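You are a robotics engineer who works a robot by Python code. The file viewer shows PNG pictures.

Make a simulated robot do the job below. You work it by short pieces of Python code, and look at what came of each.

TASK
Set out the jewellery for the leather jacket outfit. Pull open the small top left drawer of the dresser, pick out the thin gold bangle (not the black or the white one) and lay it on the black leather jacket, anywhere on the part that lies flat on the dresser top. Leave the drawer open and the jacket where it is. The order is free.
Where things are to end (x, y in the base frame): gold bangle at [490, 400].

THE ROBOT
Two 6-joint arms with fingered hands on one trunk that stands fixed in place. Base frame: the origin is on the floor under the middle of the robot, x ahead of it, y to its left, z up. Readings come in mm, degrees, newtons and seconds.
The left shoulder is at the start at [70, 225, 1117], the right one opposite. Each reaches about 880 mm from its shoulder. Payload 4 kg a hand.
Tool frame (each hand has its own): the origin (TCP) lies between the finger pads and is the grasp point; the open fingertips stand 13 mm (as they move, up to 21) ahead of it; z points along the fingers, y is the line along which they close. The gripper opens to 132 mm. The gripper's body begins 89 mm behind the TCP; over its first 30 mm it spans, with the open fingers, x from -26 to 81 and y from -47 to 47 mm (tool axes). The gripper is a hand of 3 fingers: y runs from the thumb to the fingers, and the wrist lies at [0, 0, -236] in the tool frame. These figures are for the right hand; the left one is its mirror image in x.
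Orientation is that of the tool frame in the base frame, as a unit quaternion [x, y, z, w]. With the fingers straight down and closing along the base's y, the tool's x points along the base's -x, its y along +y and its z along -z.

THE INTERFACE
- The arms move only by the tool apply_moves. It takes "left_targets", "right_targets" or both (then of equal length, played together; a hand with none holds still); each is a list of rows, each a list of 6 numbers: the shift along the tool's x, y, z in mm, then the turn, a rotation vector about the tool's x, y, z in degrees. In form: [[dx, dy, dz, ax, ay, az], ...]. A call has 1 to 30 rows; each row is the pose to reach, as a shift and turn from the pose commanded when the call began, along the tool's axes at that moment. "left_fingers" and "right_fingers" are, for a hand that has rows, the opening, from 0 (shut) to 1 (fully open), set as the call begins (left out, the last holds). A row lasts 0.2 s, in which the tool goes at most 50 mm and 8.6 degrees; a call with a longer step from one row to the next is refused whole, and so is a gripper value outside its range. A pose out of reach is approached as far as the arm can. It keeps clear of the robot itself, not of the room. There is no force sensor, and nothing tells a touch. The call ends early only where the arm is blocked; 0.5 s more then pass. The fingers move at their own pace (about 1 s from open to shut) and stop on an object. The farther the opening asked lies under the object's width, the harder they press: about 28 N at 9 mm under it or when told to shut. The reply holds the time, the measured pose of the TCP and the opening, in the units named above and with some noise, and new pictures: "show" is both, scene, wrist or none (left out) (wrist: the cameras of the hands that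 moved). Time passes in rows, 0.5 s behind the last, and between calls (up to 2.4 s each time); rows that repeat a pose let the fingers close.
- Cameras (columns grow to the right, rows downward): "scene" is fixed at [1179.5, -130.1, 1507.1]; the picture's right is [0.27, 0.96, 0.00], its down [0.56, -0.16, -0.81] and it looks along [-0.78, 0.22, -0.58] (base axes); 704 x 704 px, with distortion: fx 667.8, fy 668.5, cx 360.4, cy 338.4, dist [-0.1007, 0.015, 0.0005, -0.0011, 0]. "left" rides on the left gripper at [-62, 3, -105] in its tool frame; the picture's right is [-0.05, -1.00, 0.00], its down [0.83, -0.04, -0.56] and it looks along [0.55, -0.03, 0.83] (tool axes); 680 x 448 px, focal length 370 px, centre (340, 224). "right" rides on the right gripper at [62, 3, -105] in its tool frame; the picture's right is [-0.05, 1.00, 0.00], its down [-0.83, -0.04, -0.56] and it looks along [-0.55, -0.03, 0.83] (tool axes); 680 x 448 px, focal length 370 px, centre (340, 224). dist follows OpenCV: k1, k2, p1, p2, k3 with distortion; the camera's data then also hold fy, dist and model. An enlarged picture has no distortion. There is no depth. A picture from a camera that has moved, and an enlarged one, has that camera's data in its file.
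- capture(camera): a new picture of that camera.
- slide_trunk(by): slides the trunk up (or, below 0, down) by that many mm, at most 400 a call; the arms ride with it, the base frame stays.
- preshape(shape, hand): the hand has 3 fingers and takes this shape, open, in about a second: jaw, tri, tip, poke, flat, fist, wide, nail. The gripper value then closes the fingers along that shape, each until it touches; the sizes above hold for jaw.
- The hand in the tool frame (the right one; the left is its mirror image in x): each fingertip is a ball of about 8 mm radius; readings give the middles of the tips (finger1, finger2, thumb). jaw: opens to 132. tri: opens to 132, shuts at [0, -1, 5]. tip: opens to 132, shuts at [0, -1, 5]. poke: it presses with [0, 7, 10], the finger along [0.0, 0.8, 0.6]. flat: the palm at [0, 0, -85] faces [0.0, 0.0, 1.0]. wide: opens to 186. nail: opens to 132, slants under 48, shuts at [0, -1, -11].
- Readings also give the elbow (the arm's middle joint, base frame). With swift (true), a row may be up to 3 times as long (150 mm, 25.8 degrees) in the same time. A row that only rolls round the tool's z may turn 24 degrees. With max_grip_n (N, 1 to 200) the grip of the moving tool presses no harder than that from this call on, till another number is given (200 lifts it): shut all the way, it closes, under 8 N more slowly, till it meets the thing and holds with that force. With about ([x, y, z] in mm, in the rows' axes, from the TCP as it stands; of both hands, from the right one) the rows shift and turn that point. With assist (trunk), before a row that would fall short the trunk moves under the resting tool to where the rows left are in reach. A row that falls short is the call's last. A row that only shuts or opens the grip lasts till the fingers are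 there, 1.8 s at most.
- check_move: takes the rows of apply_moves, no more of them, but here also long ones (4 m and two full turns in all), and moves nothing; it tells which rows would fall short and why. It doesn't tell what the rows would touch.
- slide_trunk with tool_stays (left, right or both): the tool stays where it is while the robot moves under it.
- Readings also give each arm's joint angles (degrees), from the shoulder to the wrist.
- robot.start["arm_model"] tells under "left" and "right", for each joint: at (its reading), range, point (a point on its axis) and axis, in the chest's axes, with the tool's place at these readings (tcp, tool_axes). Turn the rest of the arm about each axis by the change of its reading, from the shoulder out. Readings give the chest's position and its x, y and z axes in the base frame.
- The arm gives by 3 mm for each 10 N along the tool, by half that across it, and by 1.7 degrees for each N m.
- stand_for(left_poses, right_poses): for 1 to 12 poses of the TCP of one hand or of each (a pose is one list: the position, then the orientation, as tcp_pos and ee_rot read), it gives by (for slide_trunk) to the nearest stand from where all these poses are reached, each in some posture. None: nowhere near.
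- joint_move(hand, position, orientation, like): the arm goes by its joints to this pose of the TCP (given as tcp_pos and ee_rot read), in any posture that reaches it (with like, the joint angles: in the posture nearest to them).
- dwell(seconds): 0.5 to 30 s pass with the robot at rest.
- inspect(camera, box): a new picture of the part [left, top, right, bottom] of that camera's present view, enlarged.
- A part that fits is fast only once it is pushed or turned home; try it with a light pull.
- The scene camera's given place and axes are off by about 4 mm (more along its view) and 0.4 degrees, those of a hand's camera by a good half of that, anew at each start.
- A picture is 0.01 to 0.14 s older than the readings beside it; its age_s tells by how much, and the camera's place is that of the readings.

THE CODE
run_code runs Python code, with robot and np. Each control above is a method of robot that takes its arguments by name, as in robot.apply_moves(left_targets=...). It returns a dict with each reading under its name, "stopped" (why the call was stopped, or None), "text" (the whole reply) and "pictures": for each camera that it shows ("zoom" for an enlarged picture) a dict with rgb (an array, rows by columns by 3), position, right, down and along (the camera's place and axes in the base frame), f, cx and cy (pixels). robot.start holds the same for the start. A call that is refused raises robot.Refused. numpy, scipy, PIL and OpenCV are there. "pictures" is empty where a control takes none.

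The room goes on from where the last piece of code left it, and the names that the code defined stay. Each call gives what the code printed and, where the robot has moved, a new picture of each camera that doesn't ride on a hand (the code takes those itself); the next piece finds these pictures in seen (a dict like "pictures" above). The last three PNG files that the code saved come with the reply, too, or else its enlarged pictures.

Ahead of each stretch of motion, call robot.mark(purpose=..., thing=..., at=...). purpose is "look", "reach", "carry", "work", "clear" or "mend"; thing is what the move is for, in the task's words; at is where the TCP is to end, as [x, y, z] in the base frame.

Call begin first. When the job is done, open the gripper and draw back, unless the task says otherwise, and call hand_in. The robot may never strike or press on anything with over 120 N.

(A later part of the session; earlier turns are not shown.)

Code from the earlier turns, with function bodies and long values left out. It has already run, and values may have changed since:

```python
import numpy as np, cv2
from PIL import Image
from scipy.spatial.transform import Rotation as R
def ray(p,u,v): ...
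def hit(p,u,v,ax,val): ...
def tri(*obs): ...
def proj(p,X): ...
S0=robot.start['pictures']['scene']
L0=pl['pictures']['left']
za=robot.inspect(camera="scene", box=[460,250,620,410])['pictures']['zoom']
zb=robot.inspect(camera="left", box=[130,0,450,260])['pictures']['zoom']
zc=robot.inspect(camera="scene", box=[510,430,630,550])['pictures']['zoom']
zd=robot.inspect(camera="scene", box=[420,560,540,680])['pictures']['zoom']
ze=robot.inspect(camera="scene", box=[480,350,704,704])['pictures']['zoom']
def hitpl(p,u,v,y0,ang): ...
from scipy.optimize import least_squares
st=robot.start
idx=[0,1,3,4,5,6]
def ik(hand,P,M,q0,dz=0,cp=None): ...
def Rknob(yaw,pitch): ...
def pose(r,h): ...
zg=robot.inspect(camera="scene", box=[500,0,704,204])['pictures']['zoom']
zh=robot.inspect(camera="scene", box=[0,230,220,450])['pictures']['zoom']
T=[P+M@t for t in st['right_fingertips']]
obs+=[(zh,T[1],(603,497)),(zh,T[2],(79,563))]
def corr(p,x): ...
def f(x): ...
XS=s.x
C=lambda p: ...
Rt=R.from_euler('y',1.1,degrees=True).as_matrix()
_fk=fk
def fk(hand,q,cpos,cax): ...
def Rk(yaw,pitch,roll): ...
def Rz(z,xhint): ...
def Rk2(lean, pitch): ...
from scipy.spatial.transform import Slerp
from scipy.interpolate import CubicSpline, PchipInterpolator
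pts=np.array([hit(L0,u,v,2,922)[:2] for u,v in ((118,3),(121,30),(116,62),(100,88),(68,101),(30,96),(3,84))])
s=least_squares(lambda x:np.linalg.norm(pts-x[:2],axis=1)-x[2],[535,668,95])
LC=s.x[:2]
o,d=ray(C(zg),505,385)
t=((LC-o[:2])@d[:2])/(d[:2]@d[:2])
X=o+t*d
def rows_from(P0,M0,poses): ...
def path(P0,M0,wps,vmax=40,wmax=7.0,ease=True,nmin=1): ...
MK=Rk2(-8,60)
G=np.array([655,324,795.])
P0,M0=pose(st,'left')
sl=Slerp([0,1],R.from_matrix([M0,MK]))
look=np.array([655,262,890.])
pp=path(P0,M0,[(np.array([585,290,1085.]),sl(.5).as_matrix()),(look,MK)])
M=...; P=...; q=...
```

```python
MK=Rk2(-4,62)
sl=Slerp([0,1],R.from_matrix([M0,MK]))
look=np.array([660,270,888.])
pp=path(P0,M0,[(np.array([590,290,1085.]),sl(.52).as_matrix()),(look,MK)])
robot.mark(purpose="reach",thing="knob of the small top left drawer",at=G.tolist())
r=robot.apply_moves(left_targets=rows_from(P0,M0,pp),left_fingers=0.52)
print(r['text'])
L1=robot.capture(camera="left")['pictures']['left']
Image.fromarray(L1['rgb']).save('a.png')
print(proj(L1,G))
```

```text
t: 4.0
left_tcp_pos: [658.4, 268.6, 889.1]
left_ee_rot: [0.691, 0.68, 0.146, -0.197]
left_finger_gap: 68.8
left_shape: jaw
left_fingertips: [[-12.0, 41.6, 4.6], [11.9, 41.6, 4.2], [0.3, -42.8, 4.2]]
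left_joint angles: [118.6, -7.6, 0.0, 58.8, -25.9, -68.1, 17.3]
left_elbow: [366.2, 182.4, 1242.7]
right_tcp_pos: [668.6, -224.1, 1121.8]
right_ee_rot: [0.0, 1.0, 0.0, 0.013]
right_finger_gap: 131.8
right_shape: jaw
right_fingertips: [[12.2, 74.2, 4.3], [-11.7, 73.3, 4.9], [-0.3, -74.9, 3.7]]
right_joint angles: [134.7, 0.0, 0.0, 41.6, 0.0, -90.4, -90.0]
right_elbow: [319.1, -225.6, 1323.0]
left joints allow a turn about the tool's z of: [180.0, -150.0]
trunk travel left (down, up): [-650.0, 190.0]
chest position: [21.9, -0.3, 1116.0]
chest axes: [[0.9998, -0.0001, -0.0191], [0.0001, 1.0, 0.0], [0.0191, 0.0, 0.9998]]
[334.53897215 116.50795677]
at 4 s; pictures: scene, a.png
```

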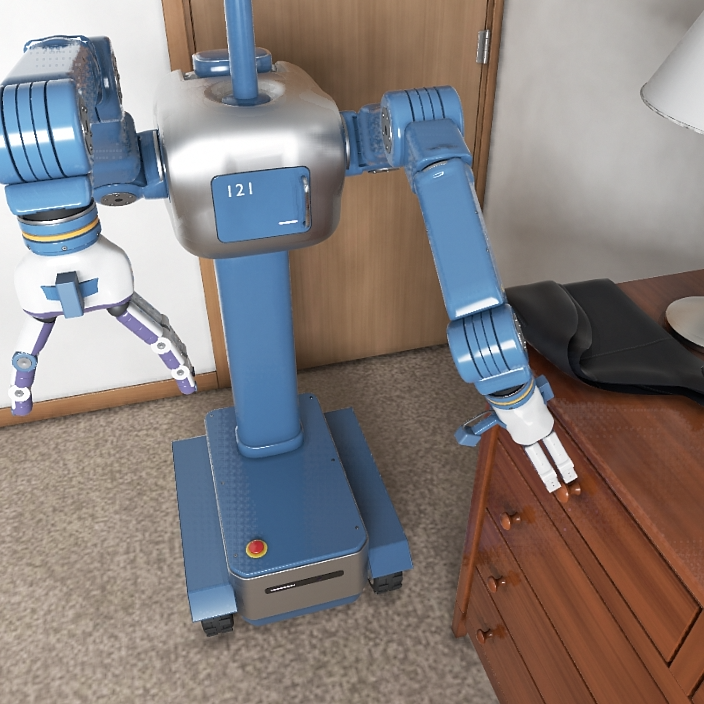

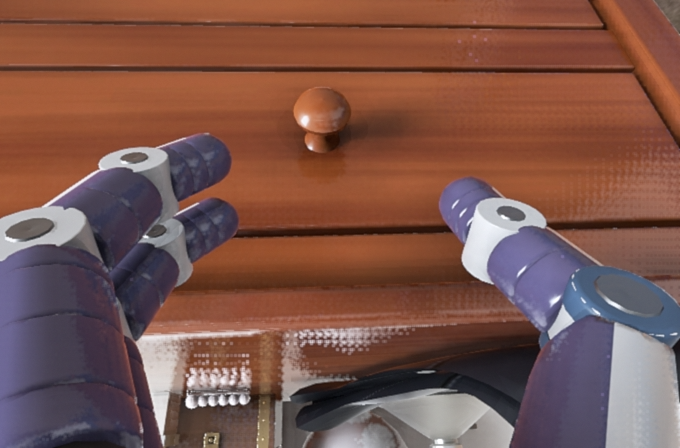

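```python
z1=robot.inspect(camera="left", box=[260,70,390,170])['pictures']['zoom']
z2=robot.inspect(camera="scene", box=[440,345,610,515])['pictures']['zoom']
Image.fromarray(z1['rgb']).save('a.png'); Image.fromarray(z2['rgb']).save('b.png')
P,M=pose(r,'left')
im=z2['rgb'].copy()
for t in r['left_fingertips']:
    cv2.circle(im,tuple(int(round(x)) for x in proj(C(z2),P+M@t)),3,(0,255,0),-1)
for x in (-60,-30,0,30,60):
  for z in (-150,-120,-90):
    cv2.circle(im,tuple(int(round(v)) for v in proj(C(z2),P+M@[x,0,z])),2,(255,255,0),-1)
Image.fromarray(im).save('b.png')
print({k:v for k,v in z1.items() if k!='rgb'})
```

```text
{'position': array([666.5, 164. , 951. ]), 'right': array([-0.9979, -0.0456,  0.0471]), 'down': array([0.0201, 0.4714, 0.8817]), 'along': array([-0.0624,  0.8807, -0.4694]), 'f': 1659.6, 'cx': 407.2, 'cy': 689.9, 'age_s': 0.085}
at 4 s; pictures: a.png, b.png
```

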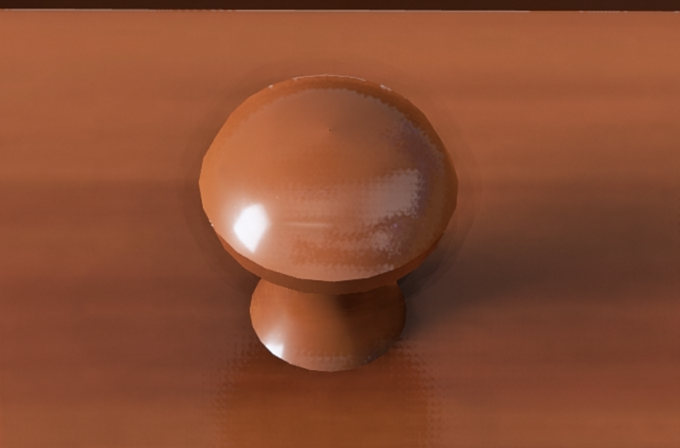

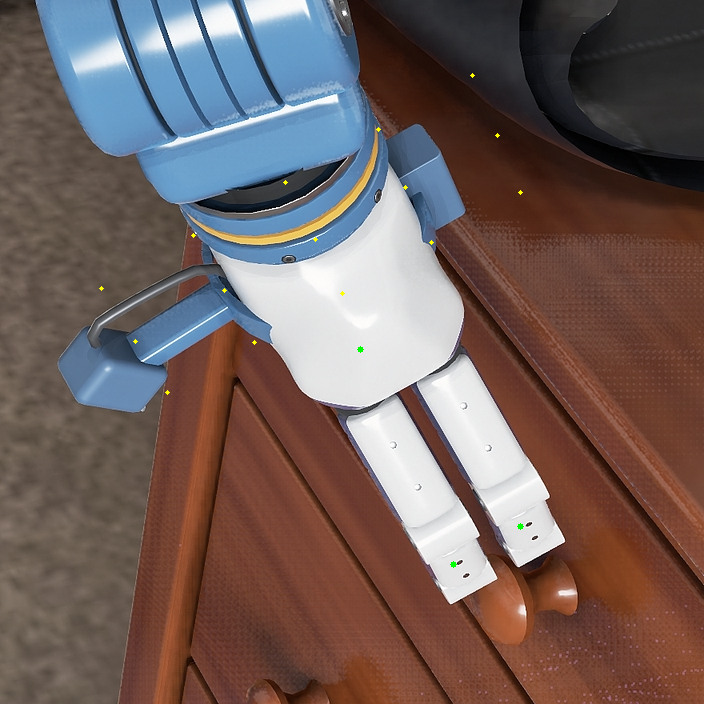

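```python
for nm,cc in (('corr',C),('raw',lambda p:p)):
    print(nm,'head',tri((cc(zc),300,354),(z1,329,183)))
    print(nm,'base',tri((cc(zc),383,335),(z1,328,313)))
H,_=tri((C(zc),300,354),(z1,329,183)); B,_=tri((C(zc),383,335),(z1,328,313))
dep=lambda p,X:(X-p['position'])@p['along']
print('head dia',258*dep(z1,H)/z1['f'],'base dia',156*dep(z1,B)/z1['f'])
print('drawer corner',tri((C(ze),241,126),(L1,634,70)))
z3=robot.inspect(camera="left", box=[200,200,560,448])['pictures']['zoom']
Image.fromarray(z3['rgb']).save('a.png')
for y in (312,316,320,324):
    print(y,[hit(L1,340,v,1,y).round() for v in (283,300,320,328)])
print([hit(L1,u,v,1,B[1]).round() for u,v in ((20,67),(340,70),(634,70),(340,229),(670,221))])
```

```text
corr head (array([661.97507504, 313.1917569 , 802.12094378]), [0.5479608716216731, 0.5479608716216456])
corr base (array([662.07584919, 336.51903028, 801.9618072 ]), [0.30647875110301354, 0.30647875110295025])
raw head (array([662.69350229, 308.39987359, 804.59837702]), [1.2061989631028105, 1.2061989631027548])
raw base (array([662.84321947, 331.10994644, 804.75682498]), [1.2651083279143562, 1.2651083279142])
head dia 31.33424684833453 base dia 20.8838565498256
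drawer corner (array([423.87604676, 346.17378329, 726.65805433]), [0.18552001391444223, 0.18552001391446651])
312 [array([657., 312., 900.]), array([658., 312., 907.]), array([658., 312., 915.]), array([658., 312., 919.])]
316 [array([657., 316., 899.]), array([657., 316., 906.]), array([658., 316., 914.]), array([658., 316., 918.])]
320 [array([657., 320., 897.]), array([657., 320., 905.]), array([658., 320., 914.]), array([658., 320., 917.])]
324 [array([657., 324., 896.]), array([657., 324., 904.]), array([657., 324., 913.]), array([658., 324., 916.])]
[array([856., 337., 739.]), array([649., 337., 740.]), array([437., 337., 739.]), array([654., 337., 862.]), array([470., 337., 861.])]
at 4 s; pictures: a.png
```

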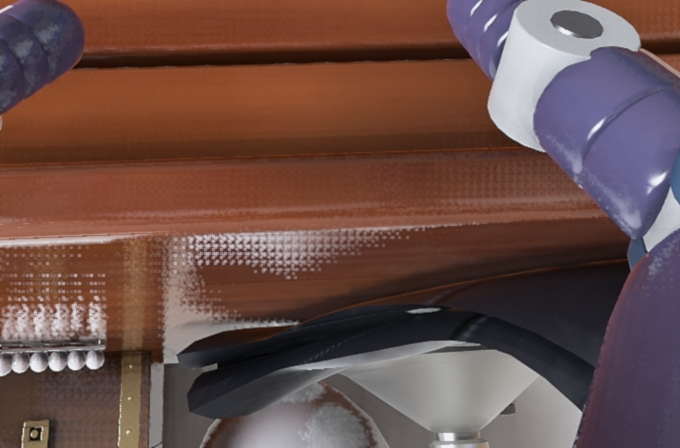

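```python
G=np.array([662,312.5,805.])
P0,M0=pose(r,'left')
pp=path(P0,M0,[(G,MK)],vmax=28)
robot.mark(purpose="reach",thing="knob of the small top left drawer",at=G.tolist())
r=robot.apply_moves(left_targets=rows_from(P0,M0,pp))
print(len(pp),r['left_tcp_pos'],r['left_ee_rot'],r['stopped'],R.from_matrix(MK).as_quat())
L2=robot.capture(camera="left")['pictures']['left']
Image.fromarray(L2['rgb']).save('a.png')
z2=robot.inspect(camera="scene", box=[470,380,620,530])['pictures']['zoom']
Image.fromarray(z2['rgb']).save('b.png')
print(proj(L2,H),proj(L2,B))
```

```text
5 [662.3, 314.4, 805.4] [0.692, 0.68, 0.146, -0.195] None [ 0.6916548   0.67971466  0.14701577 -0.19490504]
[338.41148461 198.10525591] [335.50246655 230.02649315]
at 6 s; pictures: scene, a.png, b.png
```

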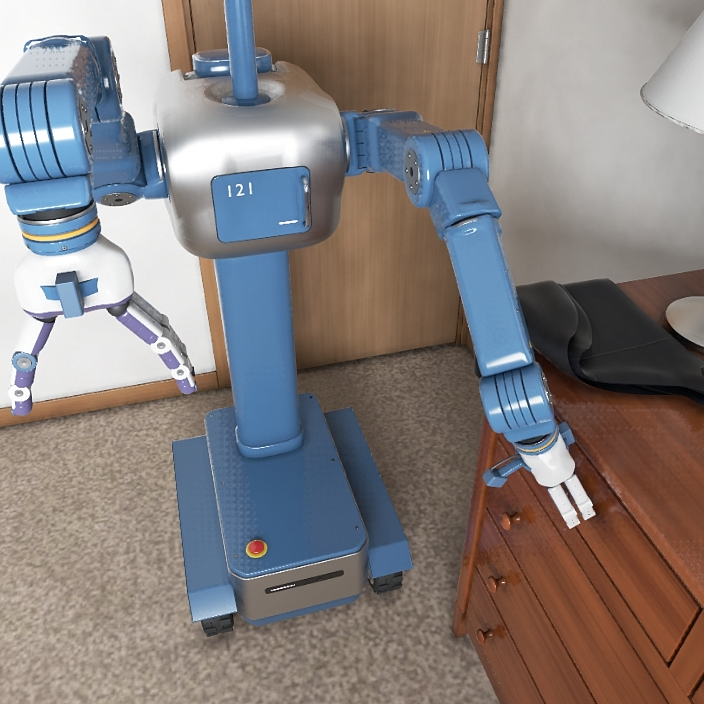

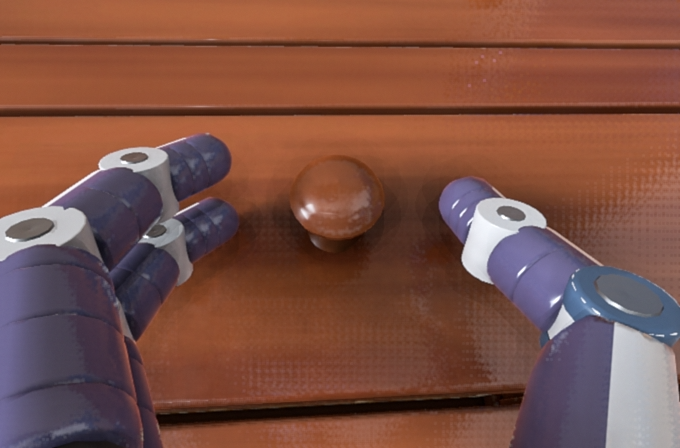

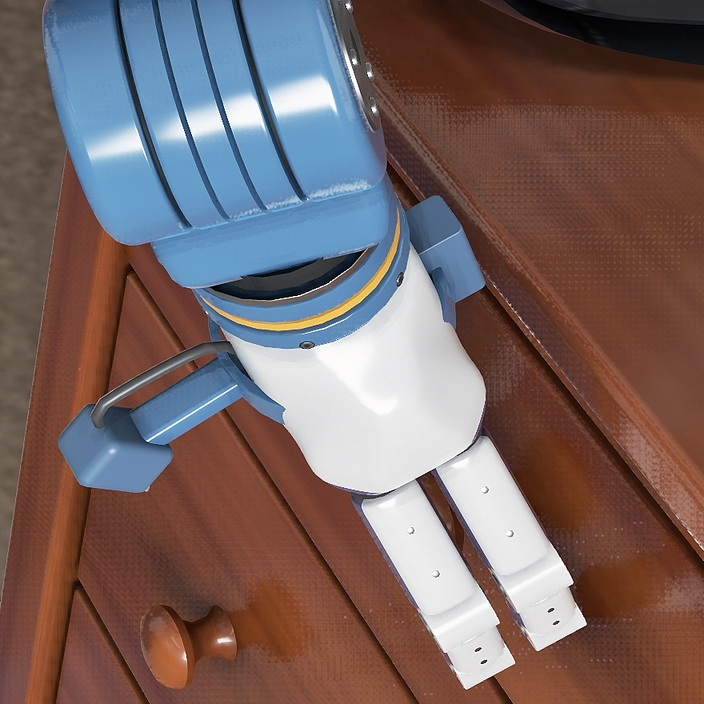

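```python
robot.mark(purpose="reach",thing="knob of the small top left drawer",at=G.tolist())
r=robot.apply_moves(left_targets=[[0,0,0,0,0,0]],left_fingers=0.0)
print(r['left_tcp_pos'],r['left_ee_rot'],r['left_finger_gap'],r['left_fingertips'],r['stopped'])
L3=robot.capture(camera="left")['pictures']['left']
Image.fromarray(L3['rgb']).save('a.png')
P0,M0=pose(r,'left')
pp=path(P0,M0,[(P0+[0,-215,0],M0)],vmax=20)
print(robot.check_move(left_targets=rows_from(P0,M0,pp))['text'])
```

```text
[662.6, 314.5, 805.7] [0.692, 0.68, 0.147, -0.194] 23.7 [[-11.0, 22.3, 4.9], [10.8, 14.8, 5.9], [0.0, -23.8, 4.5]] None
left hand would fall short: row 9, 10, 11 (row 9: the arm is stretched; short by 17.0 mm and 0.0 degrees; no clear posture reaches the last pose from here; with assist the robot looks for a place from which the rows are in reach)
left fingertips at the last pose, as now bent (base frame): [[684.0, 90.0, 793.0], [678.0, 111.0, 803.0], [639.0, 100.0, 802.0]]
at 8 s; pictures: scene, a.png
```

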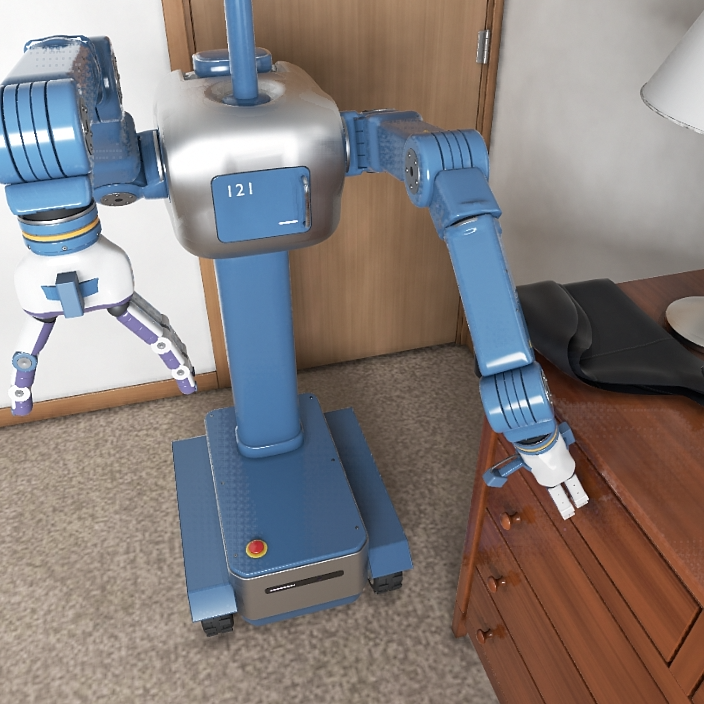

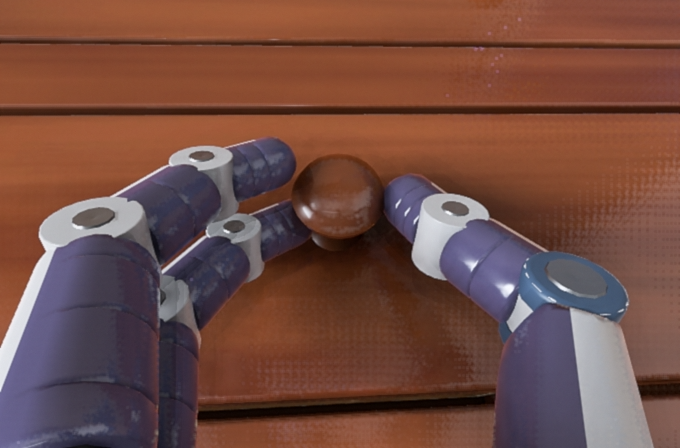

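```python
print(r['left_joint angles'],r['left_elbow'],r['chest position'])
print(ik('left',P0,M0,r['left_joint angles'])[0].round(1))
for d in (150,160,170,180,190,200):
    pp=path(P0,M0,[(P0+[0,-d,0],M0)],vmax=20)
    q,e,pt=ik('left',P0+[0,-d,0],M0,r['left_joint angles'])
    print(d,q.round(),round(e,1),robot.check_move(left_targets=rows_from(P0,M0,pp))['text'].split('\n')[0])
def P7(P,M): return [float(v) for v in np.r_[P,R.from_matrix(M).as_quat()]]
for d in (190,200,215,230):
    print(d,robot.stand_for(left_poses=[P7(P0,M0),P7(P0+[0,-d,0],M0)])['text'])
```

```text
[108.7, -2.4, 0.0, 55.5, -31.3, -61.3, 18.8] [384.4, 214.2, 1189.9] [22.0, -0.2, 1116.0]
[108.9  -2.4   0.   55.7 -31.2 -61.1  18.7]
150 [103. -17.   0.  43. -23. -73.  25.] 0.0 every row is in reach
160 [103. -18.   0.  41. -23. -74.  26.] 0.0 every row is in reach
170 [101. -19.   0.  39. -23. -75.  26.] 0.0 every row is in reach
180 [100. -20.   0.  36. -22. -77.  26.] 0.0 left hand would fall short: row 10 (row 10: the arm is stretched; short by 10.0 mm and 0.0 degrees; the last pose is in reach with the trunk moved by -50.0 mm; with assist the robot looks for a place from which the rows are in reach)
190 [ 99. -21.   0.  33. -23. -79.  26.] 0.0 left hand would fall short: row 9, 10 (row 9: the arm is stretched; short by 9.0 mm and 0.0 degrees; the last pose is in reach with the trunk moved by -50.0 mm; with assist the robot looks for a place from which the rows are in reach)
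200 [ 97. -21.   0.  30. -23. -81.  27.] 0.0 left hand would fall short: row 9, 10 (row 9: the arm is stretched; short by 18.0 mm and 0.0 degrees; no clear posture reaches the last pose from here; it does with the tool turned by [-11.0, -9.0, -4.0] degrees about the base axes; with assist the robot looks for a place from which the rows are in reach)
190 by: None
200 by: None
215 by: None
230 by: None
at 8 s; pictures: scene
```

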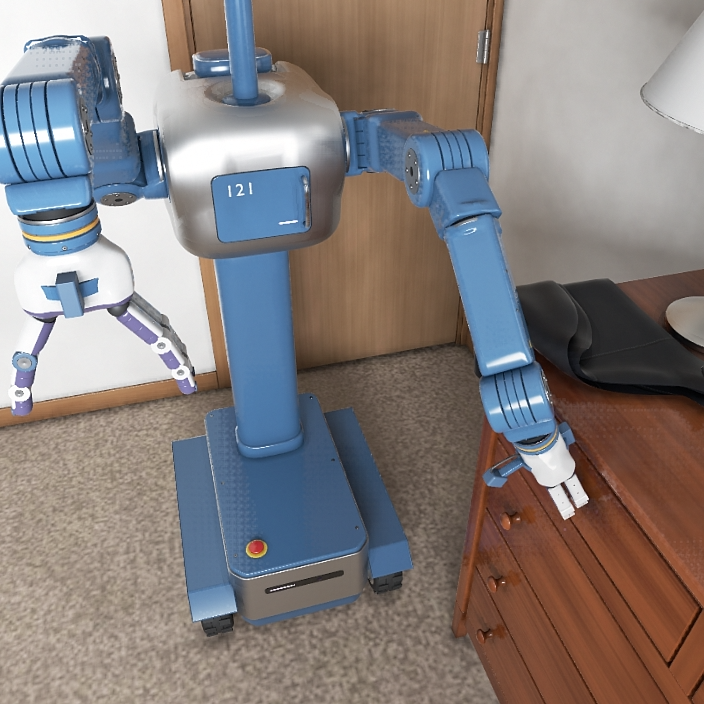

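```python
Pg,Mg=P0.copy(),M0.copy()
def pullpose(d):
    s=np.clip((d-30)/190,0,1)
    Mx=Rk2(-4+5*s,62+13*s)@MK.T@Mg
    tip=Pg+Mg@[0,0,5]+[0,-d,0]
    return tip-Mx@[0,0,5],Mx
for D in (180,200,220,240,260):
    ds=np.linspace(0,D,14)[1:]
    pp=[pullpose(d) for d in ds]
    q,e,pt=ik('left',*pp[-1],r['left_joint angles'])
    print(D,q.round(),round(e,1),robot.check_move(left_targets=rows_from(Pg,Mg,pp))['text'].split('\n')[0])
```

```text
180 [110. -18.   0.  53. -13. -61.  23.] 0.0 every row is in reach
200 [110. -19.   0.  52. -11. -61.  24.] 0.0 every row is in reach
220 [110. -21.   0.  51.  -9. -61.  24.] 0.0 every row is in reach
240 [108. -22.   0.  48.  -9. -63.  26.] 0.0 every row is in reach
260 [105. -23.   0.  42.  -9. -67.  26.] 4.3 left hand would fall short: row 13 (row 13: the arm would meet the robot's body; short by 12.0 mm and 0.0 degrees; the last pose is in reach with the trunk moved by 50.0 mm; with assist the robot looks for a place from which the rows are in reach)
at 8 s; pictures: scene
```

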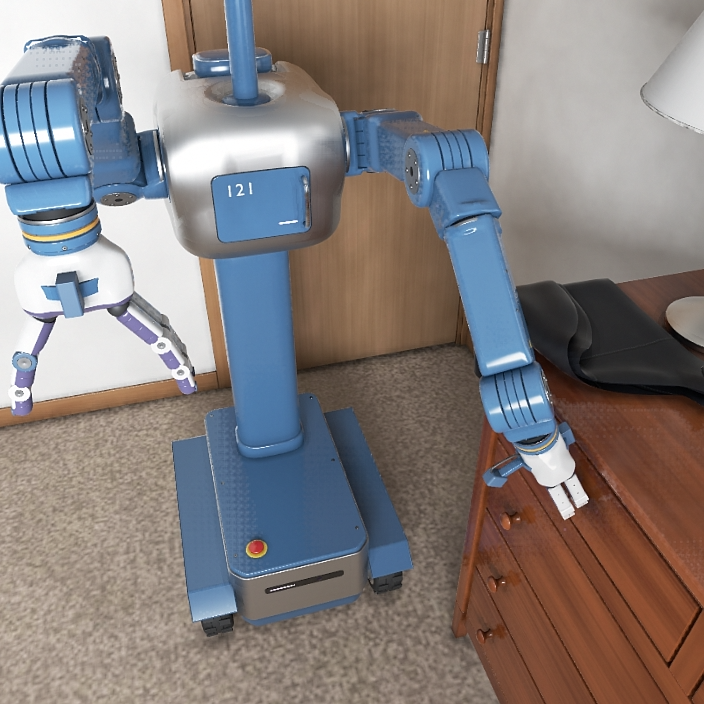

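```python
D=200
w=np.array([.3,.6,.9,1,1,1,1,1,1,1,1,.8,.55,.3]); ds=np.cumsum(w)/w.sum()*D
pp=[pullpose(d) for d in ds]
robot.mark(purpose="work",thing="small top left drawer",at=pp[-1][0].round().tolist())
r=robot.apply_moves(left_targets=rows_from(Pg,Mg,pp))
print(pp[-1][0],r['left_tcp_pos'],r['left_ee_rot'],r['left_finger_gap'],r['left_fingertips'],r['stopped'])
L4=robot.capture(camera="left")['pictures']['left']
Image.fromarray(L4['rgb']).save('a.png')
z4=robot.inspect(camera="scene", box=[380,370,704,694])['pictures']['zoom']
Image.fromarray(z4['rgb']).save('b.png')
```

```text
[662.25211099 115.43885292 806.09133318] [661.0, 116.4, 805.6] [0.702, 0.697, 0.103, -0.105] 21.2 [[-11.8, 18.5, 3.7], [12.5, 10.7, 5.0], [-0.1, -20.8, 3.3]] None
at 11 s; pictures: scene, a.png, b.png
```

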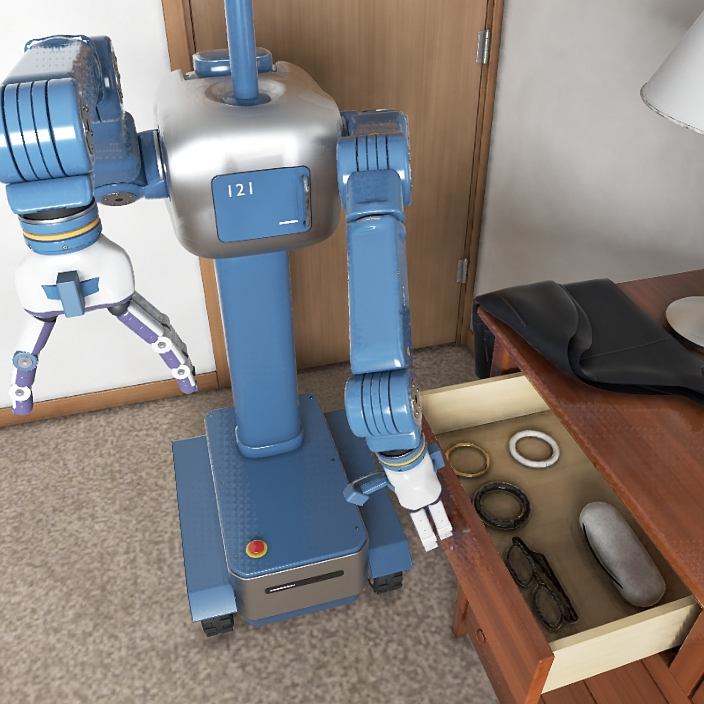

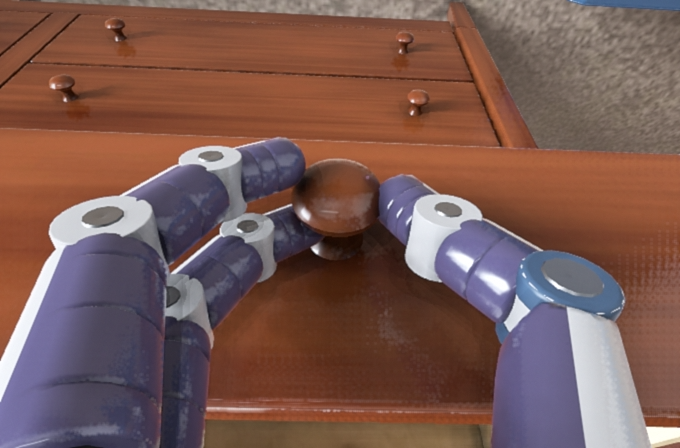

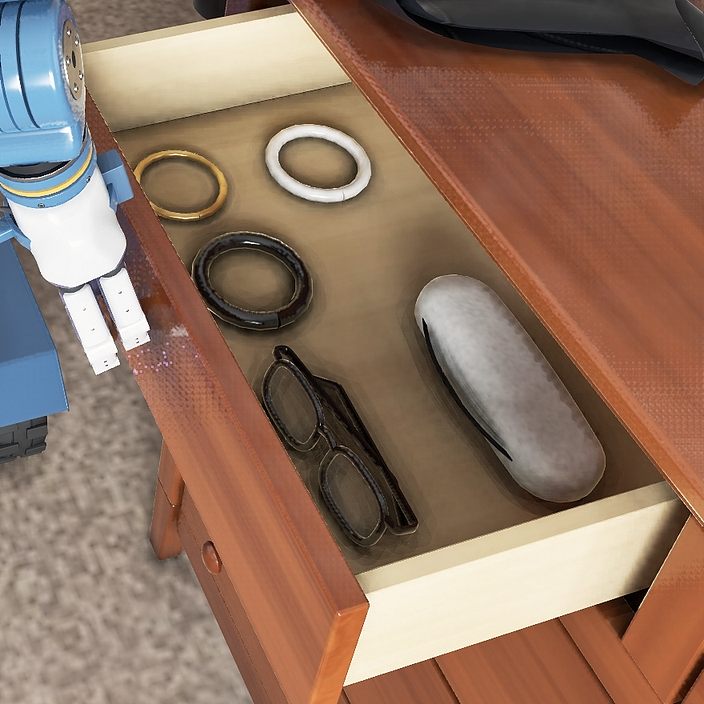

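```python
Z=C(z4)
print('front panel top right corner',hit(Z,335,611,1,138),hit(Z,367,603,2,862))
for x in (875,880,885):
    print(x,'right wall outer top',hit(Z,368,594,0,x).round(),hit(Z,679,499,0,x).round(),'bottom',hit(Z,346,685,0,x).round(),hit(Z,644,590,0,x).round())
for z in (835,845,855):
    print(z,'R out',hit(Z,368,594,2,z).round(),'R in',hit(Z,357,575,2,z).round(),'L out',hit(Z,85,44,2,z).round(),'L in',hit(Z,86,53,2,z).round(),hit(Z,297,11,2,z).round())
for z in (750,760,770,780):
    print(z,'floor line',hit(Z,112,131,2,z).round(),hit(Z,350,82,2,z).round(),'gold',hit(Z,180,186,2,z+3).round(),'white',hit(Z,318,163,2,z+5).round(),'black',hit(Z,251,279,2,z+6).round())
z5=robot.inspect(camera="scene", box=[415,405,565,555])['pictures']['zoom']
Image.fromarray(z5['rgb']).save('a.png')
```

```text
front panel top right corner [901.47116696 138.         866.24317041] [900.48215804 156.59477311 862.        ]
875 right wall outer top [875. 181. 813.] [875. 376. 811.] bottom [875. 187. 713.] [875. 388. 710.]
880 right wall outer top [880. 176. 824.] [880. 368. 823.] bottom [880. 181. 726.] [880. 379. 724.]
885 right wall outer top [885. 171. 835.] [885. 360. 834.] bottom [885. 176. 739.] [885. 371. 737.]
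835 R out [885. 171. 835.] R in [874. 171. 835.] L out [438. 186. 835.] L in [448. 183. 835.] [448. 361. 835.]
845 R out [889. 167. 845.] R in [879. 167. 845.] L out [449. 181. 845.] L in [459. 178. 845.] [459. 354. 845.]
855 R out [894. 162. 855.] R in [883. 162. 855.] L out [460. 177. 855.] L in [470. 174. 855.] [470. 346. 855.]
750 floor line [452. 209. 750.] [453. 420. 750.] gold [525. 235. 753.] white [535. 346. 755.] black [624. 245. 756.]
760 floor line [461. 204. 760.] [463. 413. 760.] gold [534. 230. 763.] white [543. 339. 765.] black [632. 240. 766.]
770 floor line [471. 200. 770.] [473. 406. 770.] gold [542. 225. 773.] white [552. 333. 775.] black [639. 235. 776.]
780 floor line [480. 195. 780.] [482. 398. 780.] gold [551. 220. 783.] white [560. 327. 785.] black [647. 230. 786.]
at 11 s; pictures: a.png
```

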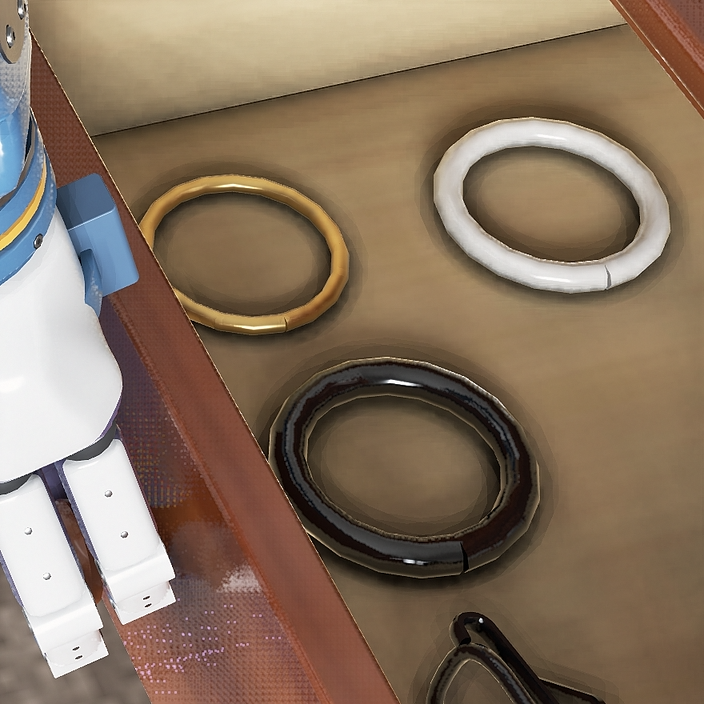

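```python
Pc,Mc=pullpose(200)
pp=[pullpose(d) for d in (207,218,229,236,240)]
print(robot.check_move(left_targets=rows_from(Pc,Mc,pp))['text'])
robot.mark(purpose="work",thing="small top left drawer",at=pp[-1][0].round().tolist())
r=robot.apply_moves(left_targets=rows_from(Pc,Mc,pp))
print(pp[-1][0],r['left_tcp_pos'],r['left_ee_rot'],r['left_finger_gap'],r['left_fingertips'],r['stopped'],r['left_joint angles'])
L4=robot.capture(camera="left")['pictures']['left']
Image.fromarray(L4['rgb']).save('a.png')
z5=robot.inspect(camera="scene", box=[390,405,540,555])['pictures']['zoom']
Image.fromarray(z5['rgb']).save('b.png')
```

```text
every row is in reach
left fingertips at the last pose, as now bent (base frame): [[682.0, 64.0, 797.0], [673.0, 87.0, 803.0], [641.0, 75.0, 801.0]]
[662.20746806  75.55386816 806.122816  ] [660.1, 78.8, 805.8] [0.704, 0.697, 0.099, -0.091] 20.8 [[-11.8, 18.5, 3.7], [11.6, 11.2, 5.6], [0.5, -20.3, 2.7]] None [107.9, -22.0, 0.0, 47.3, -9.5, -63.6, 25.1]
at 13 s; pictures: scene, a.png, b.png
```

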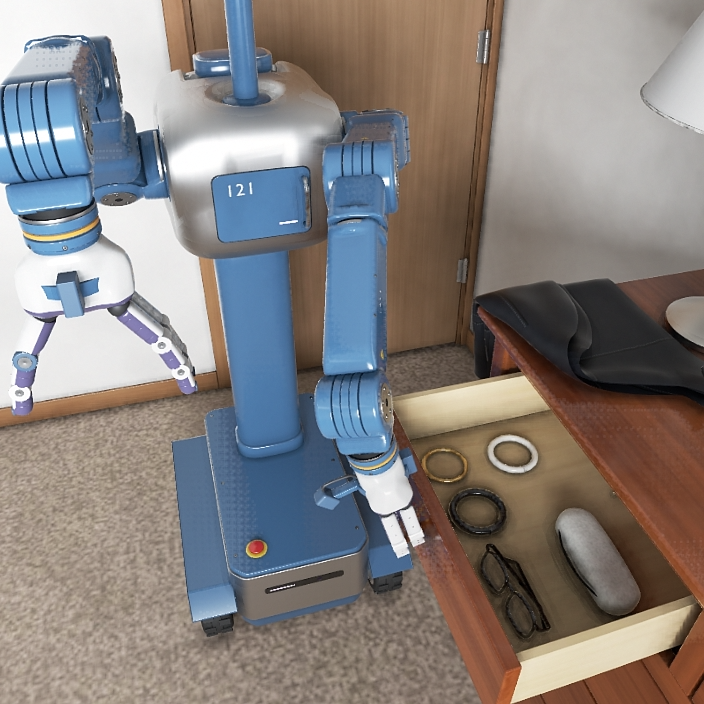

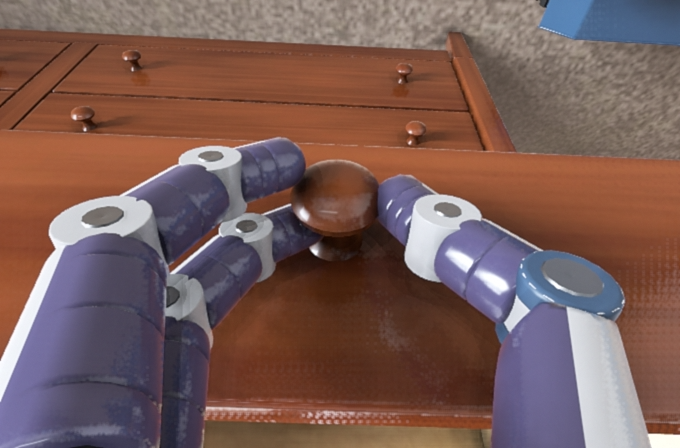

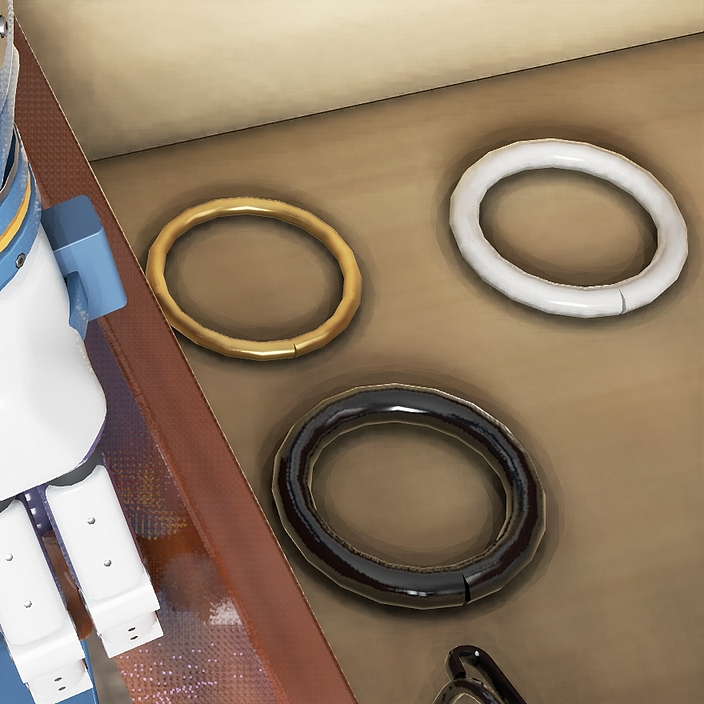

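```python
robot.mark(purpose="clear",thing="knob of the small top left drawer",at=[660,76,806])
r=robot.preshape(shape="nail",hand="left")
print(r['text'])
L5=robot.capture(camera="left")['pictures']['left']
Image.fromarray(L5['rgb']).save('a.png')
z5=robot.inspect(camera="scene", box=[405,425,485,505])['pictures']['zoom']
Image.fromarray(z5['rgb']).save('b.png')
```

```text
t: 13.5
left_tcp_pos: [662.8, 75.2, 803.9]
left_ee_rot: [0.7, 0.702, 0.099, -0.087]
left_finger_gap: 130.6
left_shape: nail
left_fingertips: [[-11.6, 67.1, 7.9], [10.8, 63.9, 7.9], [-0.6, -72.3, 6.6]]
left_joint angles: [107.9, -22.1, 0.0, 47.3, -9.2, -63.2, 25.5]
left_elbow: [362.6, 106.8, 1179.1]
right_tcp_pos: [668.8, -225.4, 1120.2]
right_ee_rot: [0.001, 1.0, 0.0, 0.013]
right_finger_gap: 131.8
right_shape: jaw
right_fingertips: [[12.2, 74.2, 4.3], [-11.7, 73.3, 4.9], [-0.3, -74.9, 3.7]]
right_joint angles: [134.7, 0.0, 0.0, 41.6, 0.0, -90.4, -90.0]
right_elbow: [319.1, -225.6, 1323.0]
trunk travel left (down, up): [-650.0, 190.0]
chest position: [22.4, -0.3, 1115.9]
chest axes: [[0.9998, 0.0, -0.0195], [0.0, 1.0, 0.0], [0.0195, 0.0, 0.9998]]
at 14 s; pictures: scene, a.png, b.png
```

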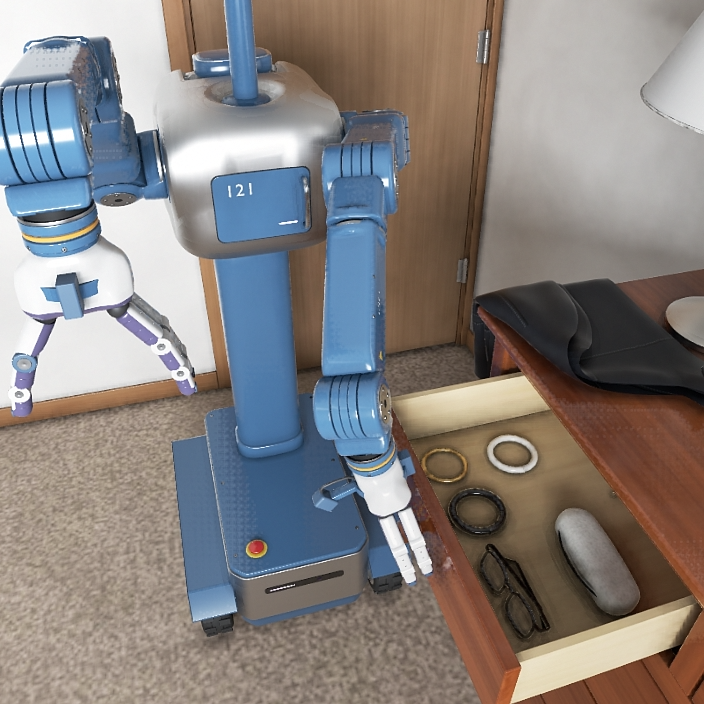

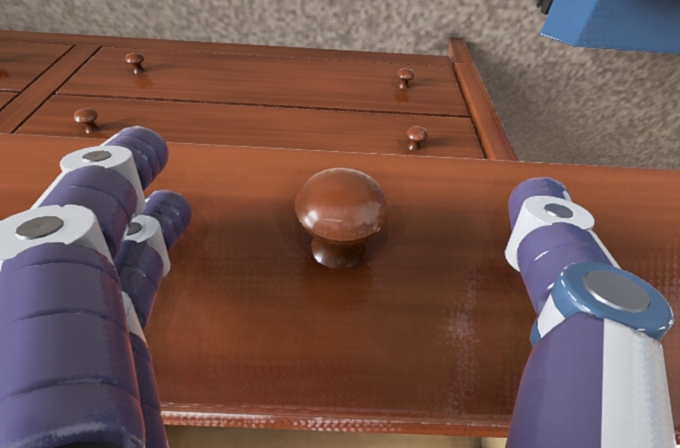

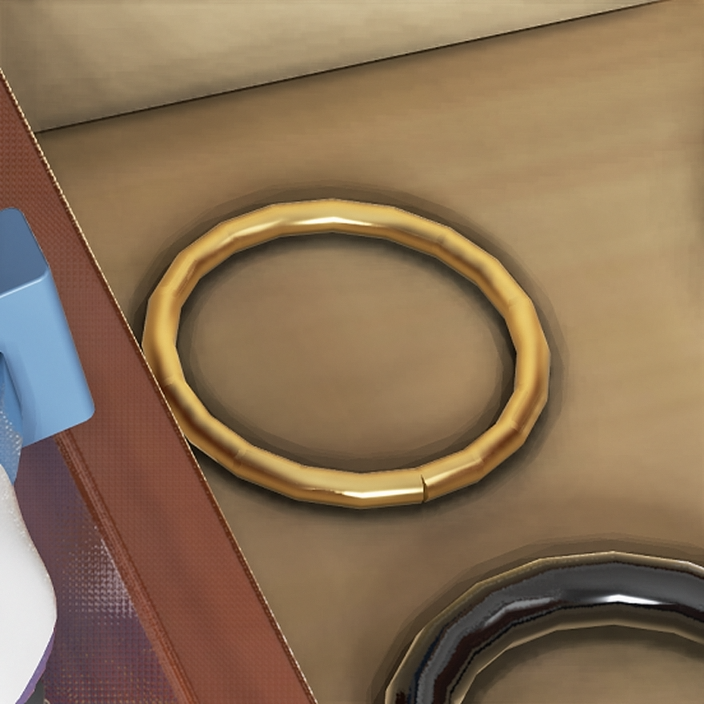

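```python
def circfit(p,uv,z):
    X=np.array([hit(p,u,v,2,z)[:2] for u,v in uv])
    s=least_squares(lambda x:np.linalg.norm(X-x[:2],axis=1)-x[2],[*X.mean(0),34]); return s.x,s.fun
uvS=[(330,216),(245,229),(185,275),(161,345),(185,410),(250,462),(360,489),(450,478),(510,435),(532,370),(512,305),(460,256),(400,228)]
for z in (745,750,755):
    c,e=circfit(C(z5),uvS,z); print(z,c.round(1),e.round(1))
print('tube',34*1070/z5['f'])
cen,_=circfit(C(z5),uvS,750)
def Rv(th):
    t=np.radians(th); y=np.array([np.cos(t),np.sin(t),0]); z=np.array([0,0,-1.]); return np.c_[np.cross(y,z),y,z]
TH=50; MB=Rv(TH)
GB=np.r_[cen[:2]+cen[2]*MB[:2,1],750]
P0,M0=pose(r,'left')
sl=Slerp([0,1],R.from_matrix([M0,MB]))
hov=np.r_[GB[:2],835]
pp=path(P0,M0,[(P0+[0,-10,55],sl(.05).as_matrix()),(np.array([645,88,905.]),sl(.25).as_matrix()),(np.array([590,170,908.]),sl(.7).as_matrix()),(np.r_[GB[:2]+[5,-6],880],sl(.97).as_matrix()),(hov,MB)],vmax=36)
q=r['left_joint angles']
for P,M in pp:
    q,e,pt=ik('left',P,M,q); print(P.round(),q[idx].round(),round(e,1),'tipA',(P+M@[12,40,5]).round(),'elbow',pt[3].round())
print(robot.check_move(left_targets=rows_from(P0,M0,pp+[(np.r_[GB[:2],745],MB)]))['text'])
```

```text
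745 [516.7 200.   33.4] [ 0.3  0.7 -0.2 -0.2 -0.  -0.2 -0.4  0.7  0.4 -0.2 -0.2 -0.4 -0.2]
750 [521.  197.8  33.2] [ 0.3  0.7 -0.2 -0.2 -0.  -0.2 -0.4  0.6  0.4 -0.2 -0.2 -0.4 -0.2]
755 [525.3 195.7  32.9] [ 0.3  0.7 -0.2 -0.2 -0.  -0.2 -0.3  0.6  0.4 -0.2 -0.2 -0.4 -0.2]
tube 6.30076724570914
[663.  68. 824.] [110. -23.  47.  -8. -65.  26.] 0.0 tipA [703.  82. 823.] elbow [ 383.  100. 1182.]
[663.  65. 859.] [114. -23.  47.  -5. -68.  26.] 0.5 tipA [702.  80. 858.] elbow [ 378.  100. 1201.]
[653.  78. 896.] [121. -22.  55.  -1. -68.  29.] 0.0 tipA [690.  97. 895.] elbow [ 366.  105. 1239.]
[638.  97. 906.] [127. -20.  63.   2. -64.  31.] 0.0 tipA [673. 121. 905.] elbow [ 355.  113. 1266.]
[623. 121. 907.] [131. -18.  72.   4. -60.  34.] 0.0 tipA [655. 148. 905.] elbow [ 347.  126. 1288.]
[606. 148. 908.] [135. -15.  80.   5. -55.  37.] 0.0 tipA [635. 178. 906.] elbow [ 339.  144. 1308.]
[587. 173. 908.] [138. -11.  87.   5. -51.  40.] 0.0 tipA [613. 207. 905.] elbow [ 330.  165. 1326.]
[562. 201. 897.] [141.  -6.  95.   3. -45.  44.] 0.0 tipA [584. 237. 893.] elbow [ 323.  192. 1340.]
[547. 218. 877.] [141.  -2. 101.   2. -39.  49.] 0.0 tipA [564. 256. 872.] elbow [ 324.  216. 1341.]
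[543. 222. 852.] [138.  -1. 101.   1. -35.  49.] 0.0 tipA [560. 261. 847.] elbow [ 335.  221. 1330.]
[542. 223. 835.] [136.  -0. 101.   1. -33.  50.] 0.0 tipA [559. 262. 830.] elbow [ 343.  223. 1320.]
left hand would fall short: row 1, 2, 3, 4, 5, 6, 7 (row 1: the arm would meet the robot's body; short by 8.0 mm and 0.0 degrees; another posture of the arm reaches the last pose; with assist the robot looks for a place from which the rows are in reach)
left fingertips at the last pose, as now bent (base frame): [[595.0, 266.0, 736.0], [575.0, 280.0, 736.0], [496.0, 167.0, 739.0]]
at 14 s; pictures: scene
```

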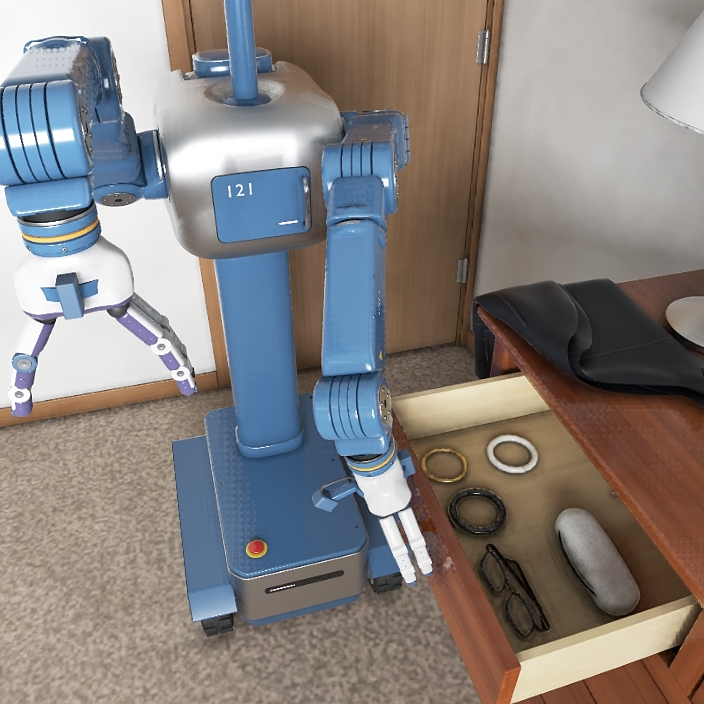

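```python
pp=path(P0,M0,[(P0+[0,-2,30],Rk2(1,79)),(P0+[-2,-2,78],Rk2(1,85)),(np.array([645,92,906.]),Rv(8)),(np.array([590,170,906.]),Rv(34)),(np.r_[GB[:2]+[5,-6],880],Rv(48)),(hov,MB)],vmax=36)
q=r['left_joint angles']
for P,M in pp:
    q,e,pt=ik('left',P,M,q); print(P.round(),q[idx].round(),round(e,1),'tipA',(P+M@[12,40,5]).round(),'elbow',pt[3].round())
print(robot.check_move(left_targets=rows_from(P0,M0,pp+[(np.r_[GB[:2],745],MB)]))['text'])
```

```text
[663.  73. 825.] [112. -22.  50.  -5. -62.  23.] 0.0 tipA [703.  86. 824.] elbow [ 383.  107. 1193.]
[662.  73. 867.] [119. -20.  55.   2. -62.  17.] 0.0 tipA [702.  86. 864.] elbow [ 374.  114. 1228.]
[656.  78. 896.] [124. -18.  60.   8. -62.  15.] 0.0 tipA [695.  93. 892.] elbow [ 366.  125. 1256.]
[641.  97. 906.] [129. -16.  68.  11. -59.  17.] 0.0 tipA [678. 116. 901.] elbow [ 356.  138. 1280.]
[626. 119. 906.] [132. -14.  75.  11. -56.  22.] 0.0 tipA [661. 142. 901.] elbow [ 348.  146. 1296.]
[610. 142. 906.] [135. -12.  81.  10. -53.  28.] 0.0 tipA [641. 170. 901.] elbow [ 341.  159. 1312.]
[593. 167. 906.] [138.  -9.  87.   9. -49.  34.] 0.0 tipA [620. 199. 901.] elbow [ 332.  174. 1326.]
[567. 196. 899.] [141.  -5.  95.   6. -45.  40.] 0.0 tipA [590. 231. 894.] elbow [ 323.  196. 1340.]
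[547. 217. 880.] [141.  -2. 101.   2. -39.  48.] 0.0 tipA [565. 255. 875.] elbow [ 323.  217. 1342.]
[543. 222. 854.] [138.  -1. 101.   1. -36.  49.] 0.0 tipA [560. 261. 849.] elbow [ 334.  222. 1331.]
[542. 223. 835.] [136.  -0. 101.   1. -33.  50.] 0.0 tipA [559. 262. 830.] elbow [ 343.  223. 1320.]
every row is in reach
left fingertips at the last pose, as now bent (base frame): [[595.0, 266.0, 736.0], [575.0, 280.0, 736.0], [496.0, 167.0, 739.0]]
at 14 s; pictures: scene
```

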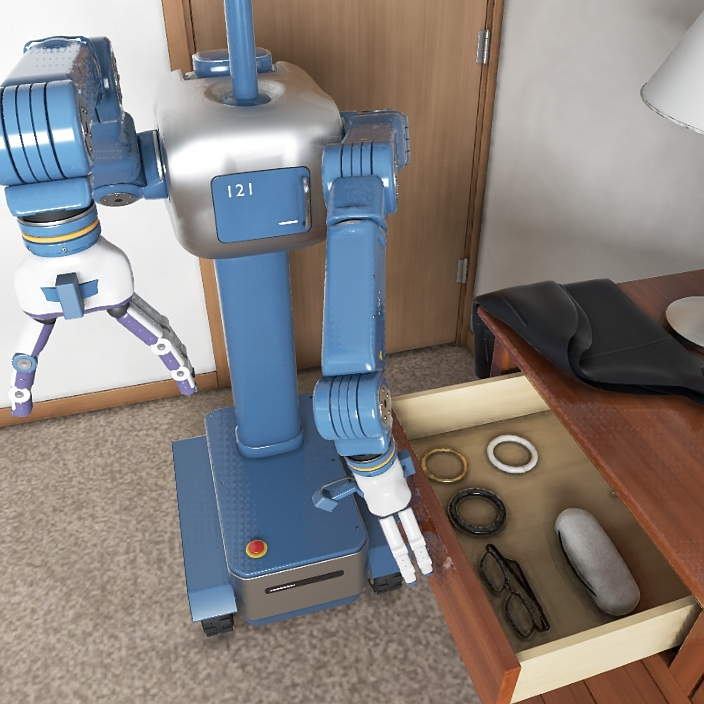

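```python
hov=np.r_[GB[:2],815]
pp=path(P0,M0,[(P0+[0,-2.5,30],Rk2(1,79)),(P0+[-2,-3,78],Rk2(1,85)),(np.array([645,92,906.]),Rv(8)),(np.array([590,170,906.]),Rv(34)),(np.r_[GB[:2]+[5,-6],875],Rv(48)),(hov,MB)],vmax=36)
robot.mark(purpose="reach",thing="thin gold bangle",at=GB.round().tolist())
r=robot.apply_moves(left_targets=rows_from(P0,M0,pp),left_fingers=0.33)
print(r['text'])
L6=robot.capture(camera="left")['pictures']['left']
Image.fromarray(L6['rgb']).save('a.png')
print(proj(L6,np.r_[cen[:2],750]))
```

```text
t: 16.8
left_tcp_pos: [542.0, 221.8, 817.0]
left_ee_rot: [0.344, 0.939, -0.002, 0.004]
left_finger_gap: 42.2
left_shape: nail
left_fingertips: [[-12.2, 29.0, -10.9], [11.8, 29.5, -9.8], [0.1, -30.8, -10.5]]
left_joint angles: [133.3, -0.2, 0.0, 101.2, 1.0, -30.6, 49.0]
left_elbow: [322.0, 224.6, 1316.2]
right_tcp_pos: [668.4, -225.7, 1120.6]
right_ee_rot: [0.0, 1.0, 0.0, 0.014]
right_finger_gap: 131.8
right_shape: jaw
right_fingertips: [[12.2, 74.2, 4.3], [-11.7, 73.3, 4.9], [-0.3, -74.9, 3.7]]
right_joint angles: [134.8, 0.0, 0.0, 41.7, 0.0, -90.4, -90.0]
right_elbow: [319.1, -225.6, 1323.0]
left joints allow a turn about the tool's z of: [220.0, -120.0]
trunk travel left (down, up): [-650.0, 190.0]
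chest position: [22.0, -0.5, 1116.0]
chest axes: [[0.9998, 0.0, -0.0191], [0.0, 1.0, 0.0002], [0.0191, -0.0002, 0.9998]]
[404.88285182 137.12200832]
at 17 s; pictures: scene, a.png
```

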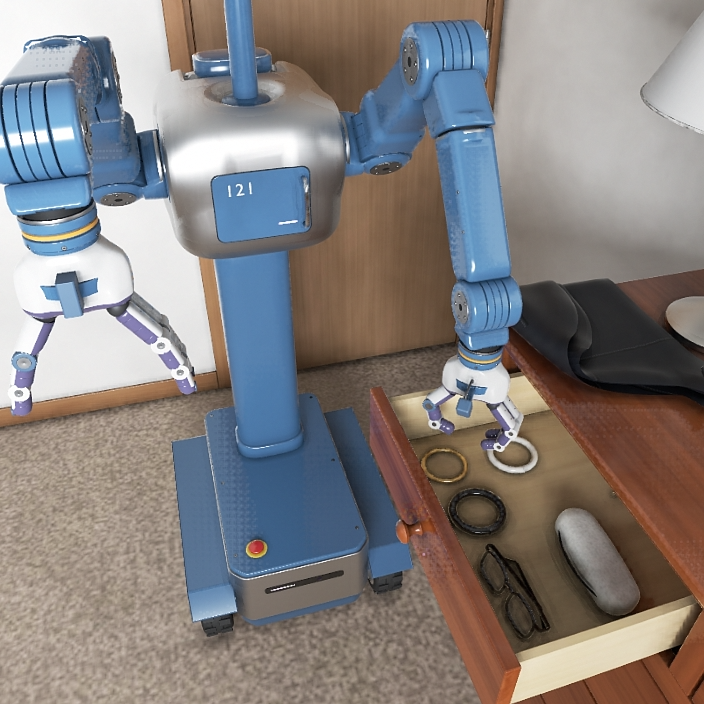

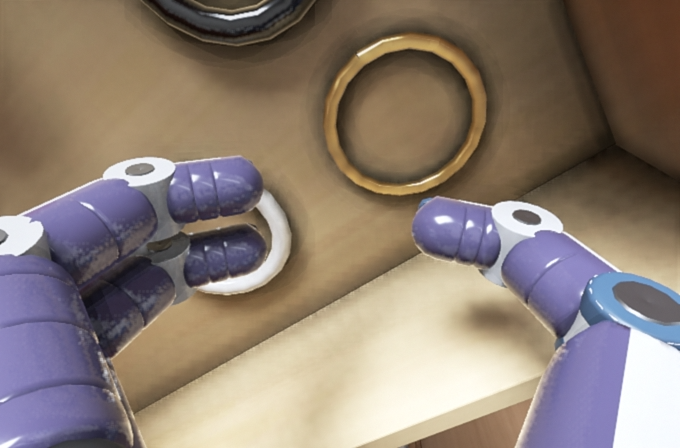

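```python
z6=robot.inspect(camera="left", box=[280,20,540,210])['pictures']['zoom']
Image.fromarray(z6['rgb']).save('a.png')
z7=robot.inspect(camera="scene", box=[405,345,555,495])['pictures']['zoom']
im=z7['rgb'].copy(); P,M=pose(r,'left')
for t in r['left_fingertips']:
    cv2.circle(im,tuple(int(round(x)) for x in proj(C(z7),P+M@t)),2,(0,255,0),-1)
    print(proj(L6,P+M@t))
Image.fromarray(im).save('b.png')
print({k:v for k,v in z6.items() if k!='rgb'})
```

```text
[237.04549638 180.89146452]
[244.02237311 246.55253462]
[439.12227815 225.46974933]
{'position': array([589.8, 184.8, 921.6]), 'right': array([-0.6061, -0.7953,  0.001 ]), 'down': array([-0.6649,  0.5074,  0.5482]), 'along': array([-0.4365,  0.3316, -0.8364]), 'f': 873.5, 'cx': 174.9, 'cy': 481.0, 'age_s': 0.097}
at 17 s; pictures: a.png, b.png
```

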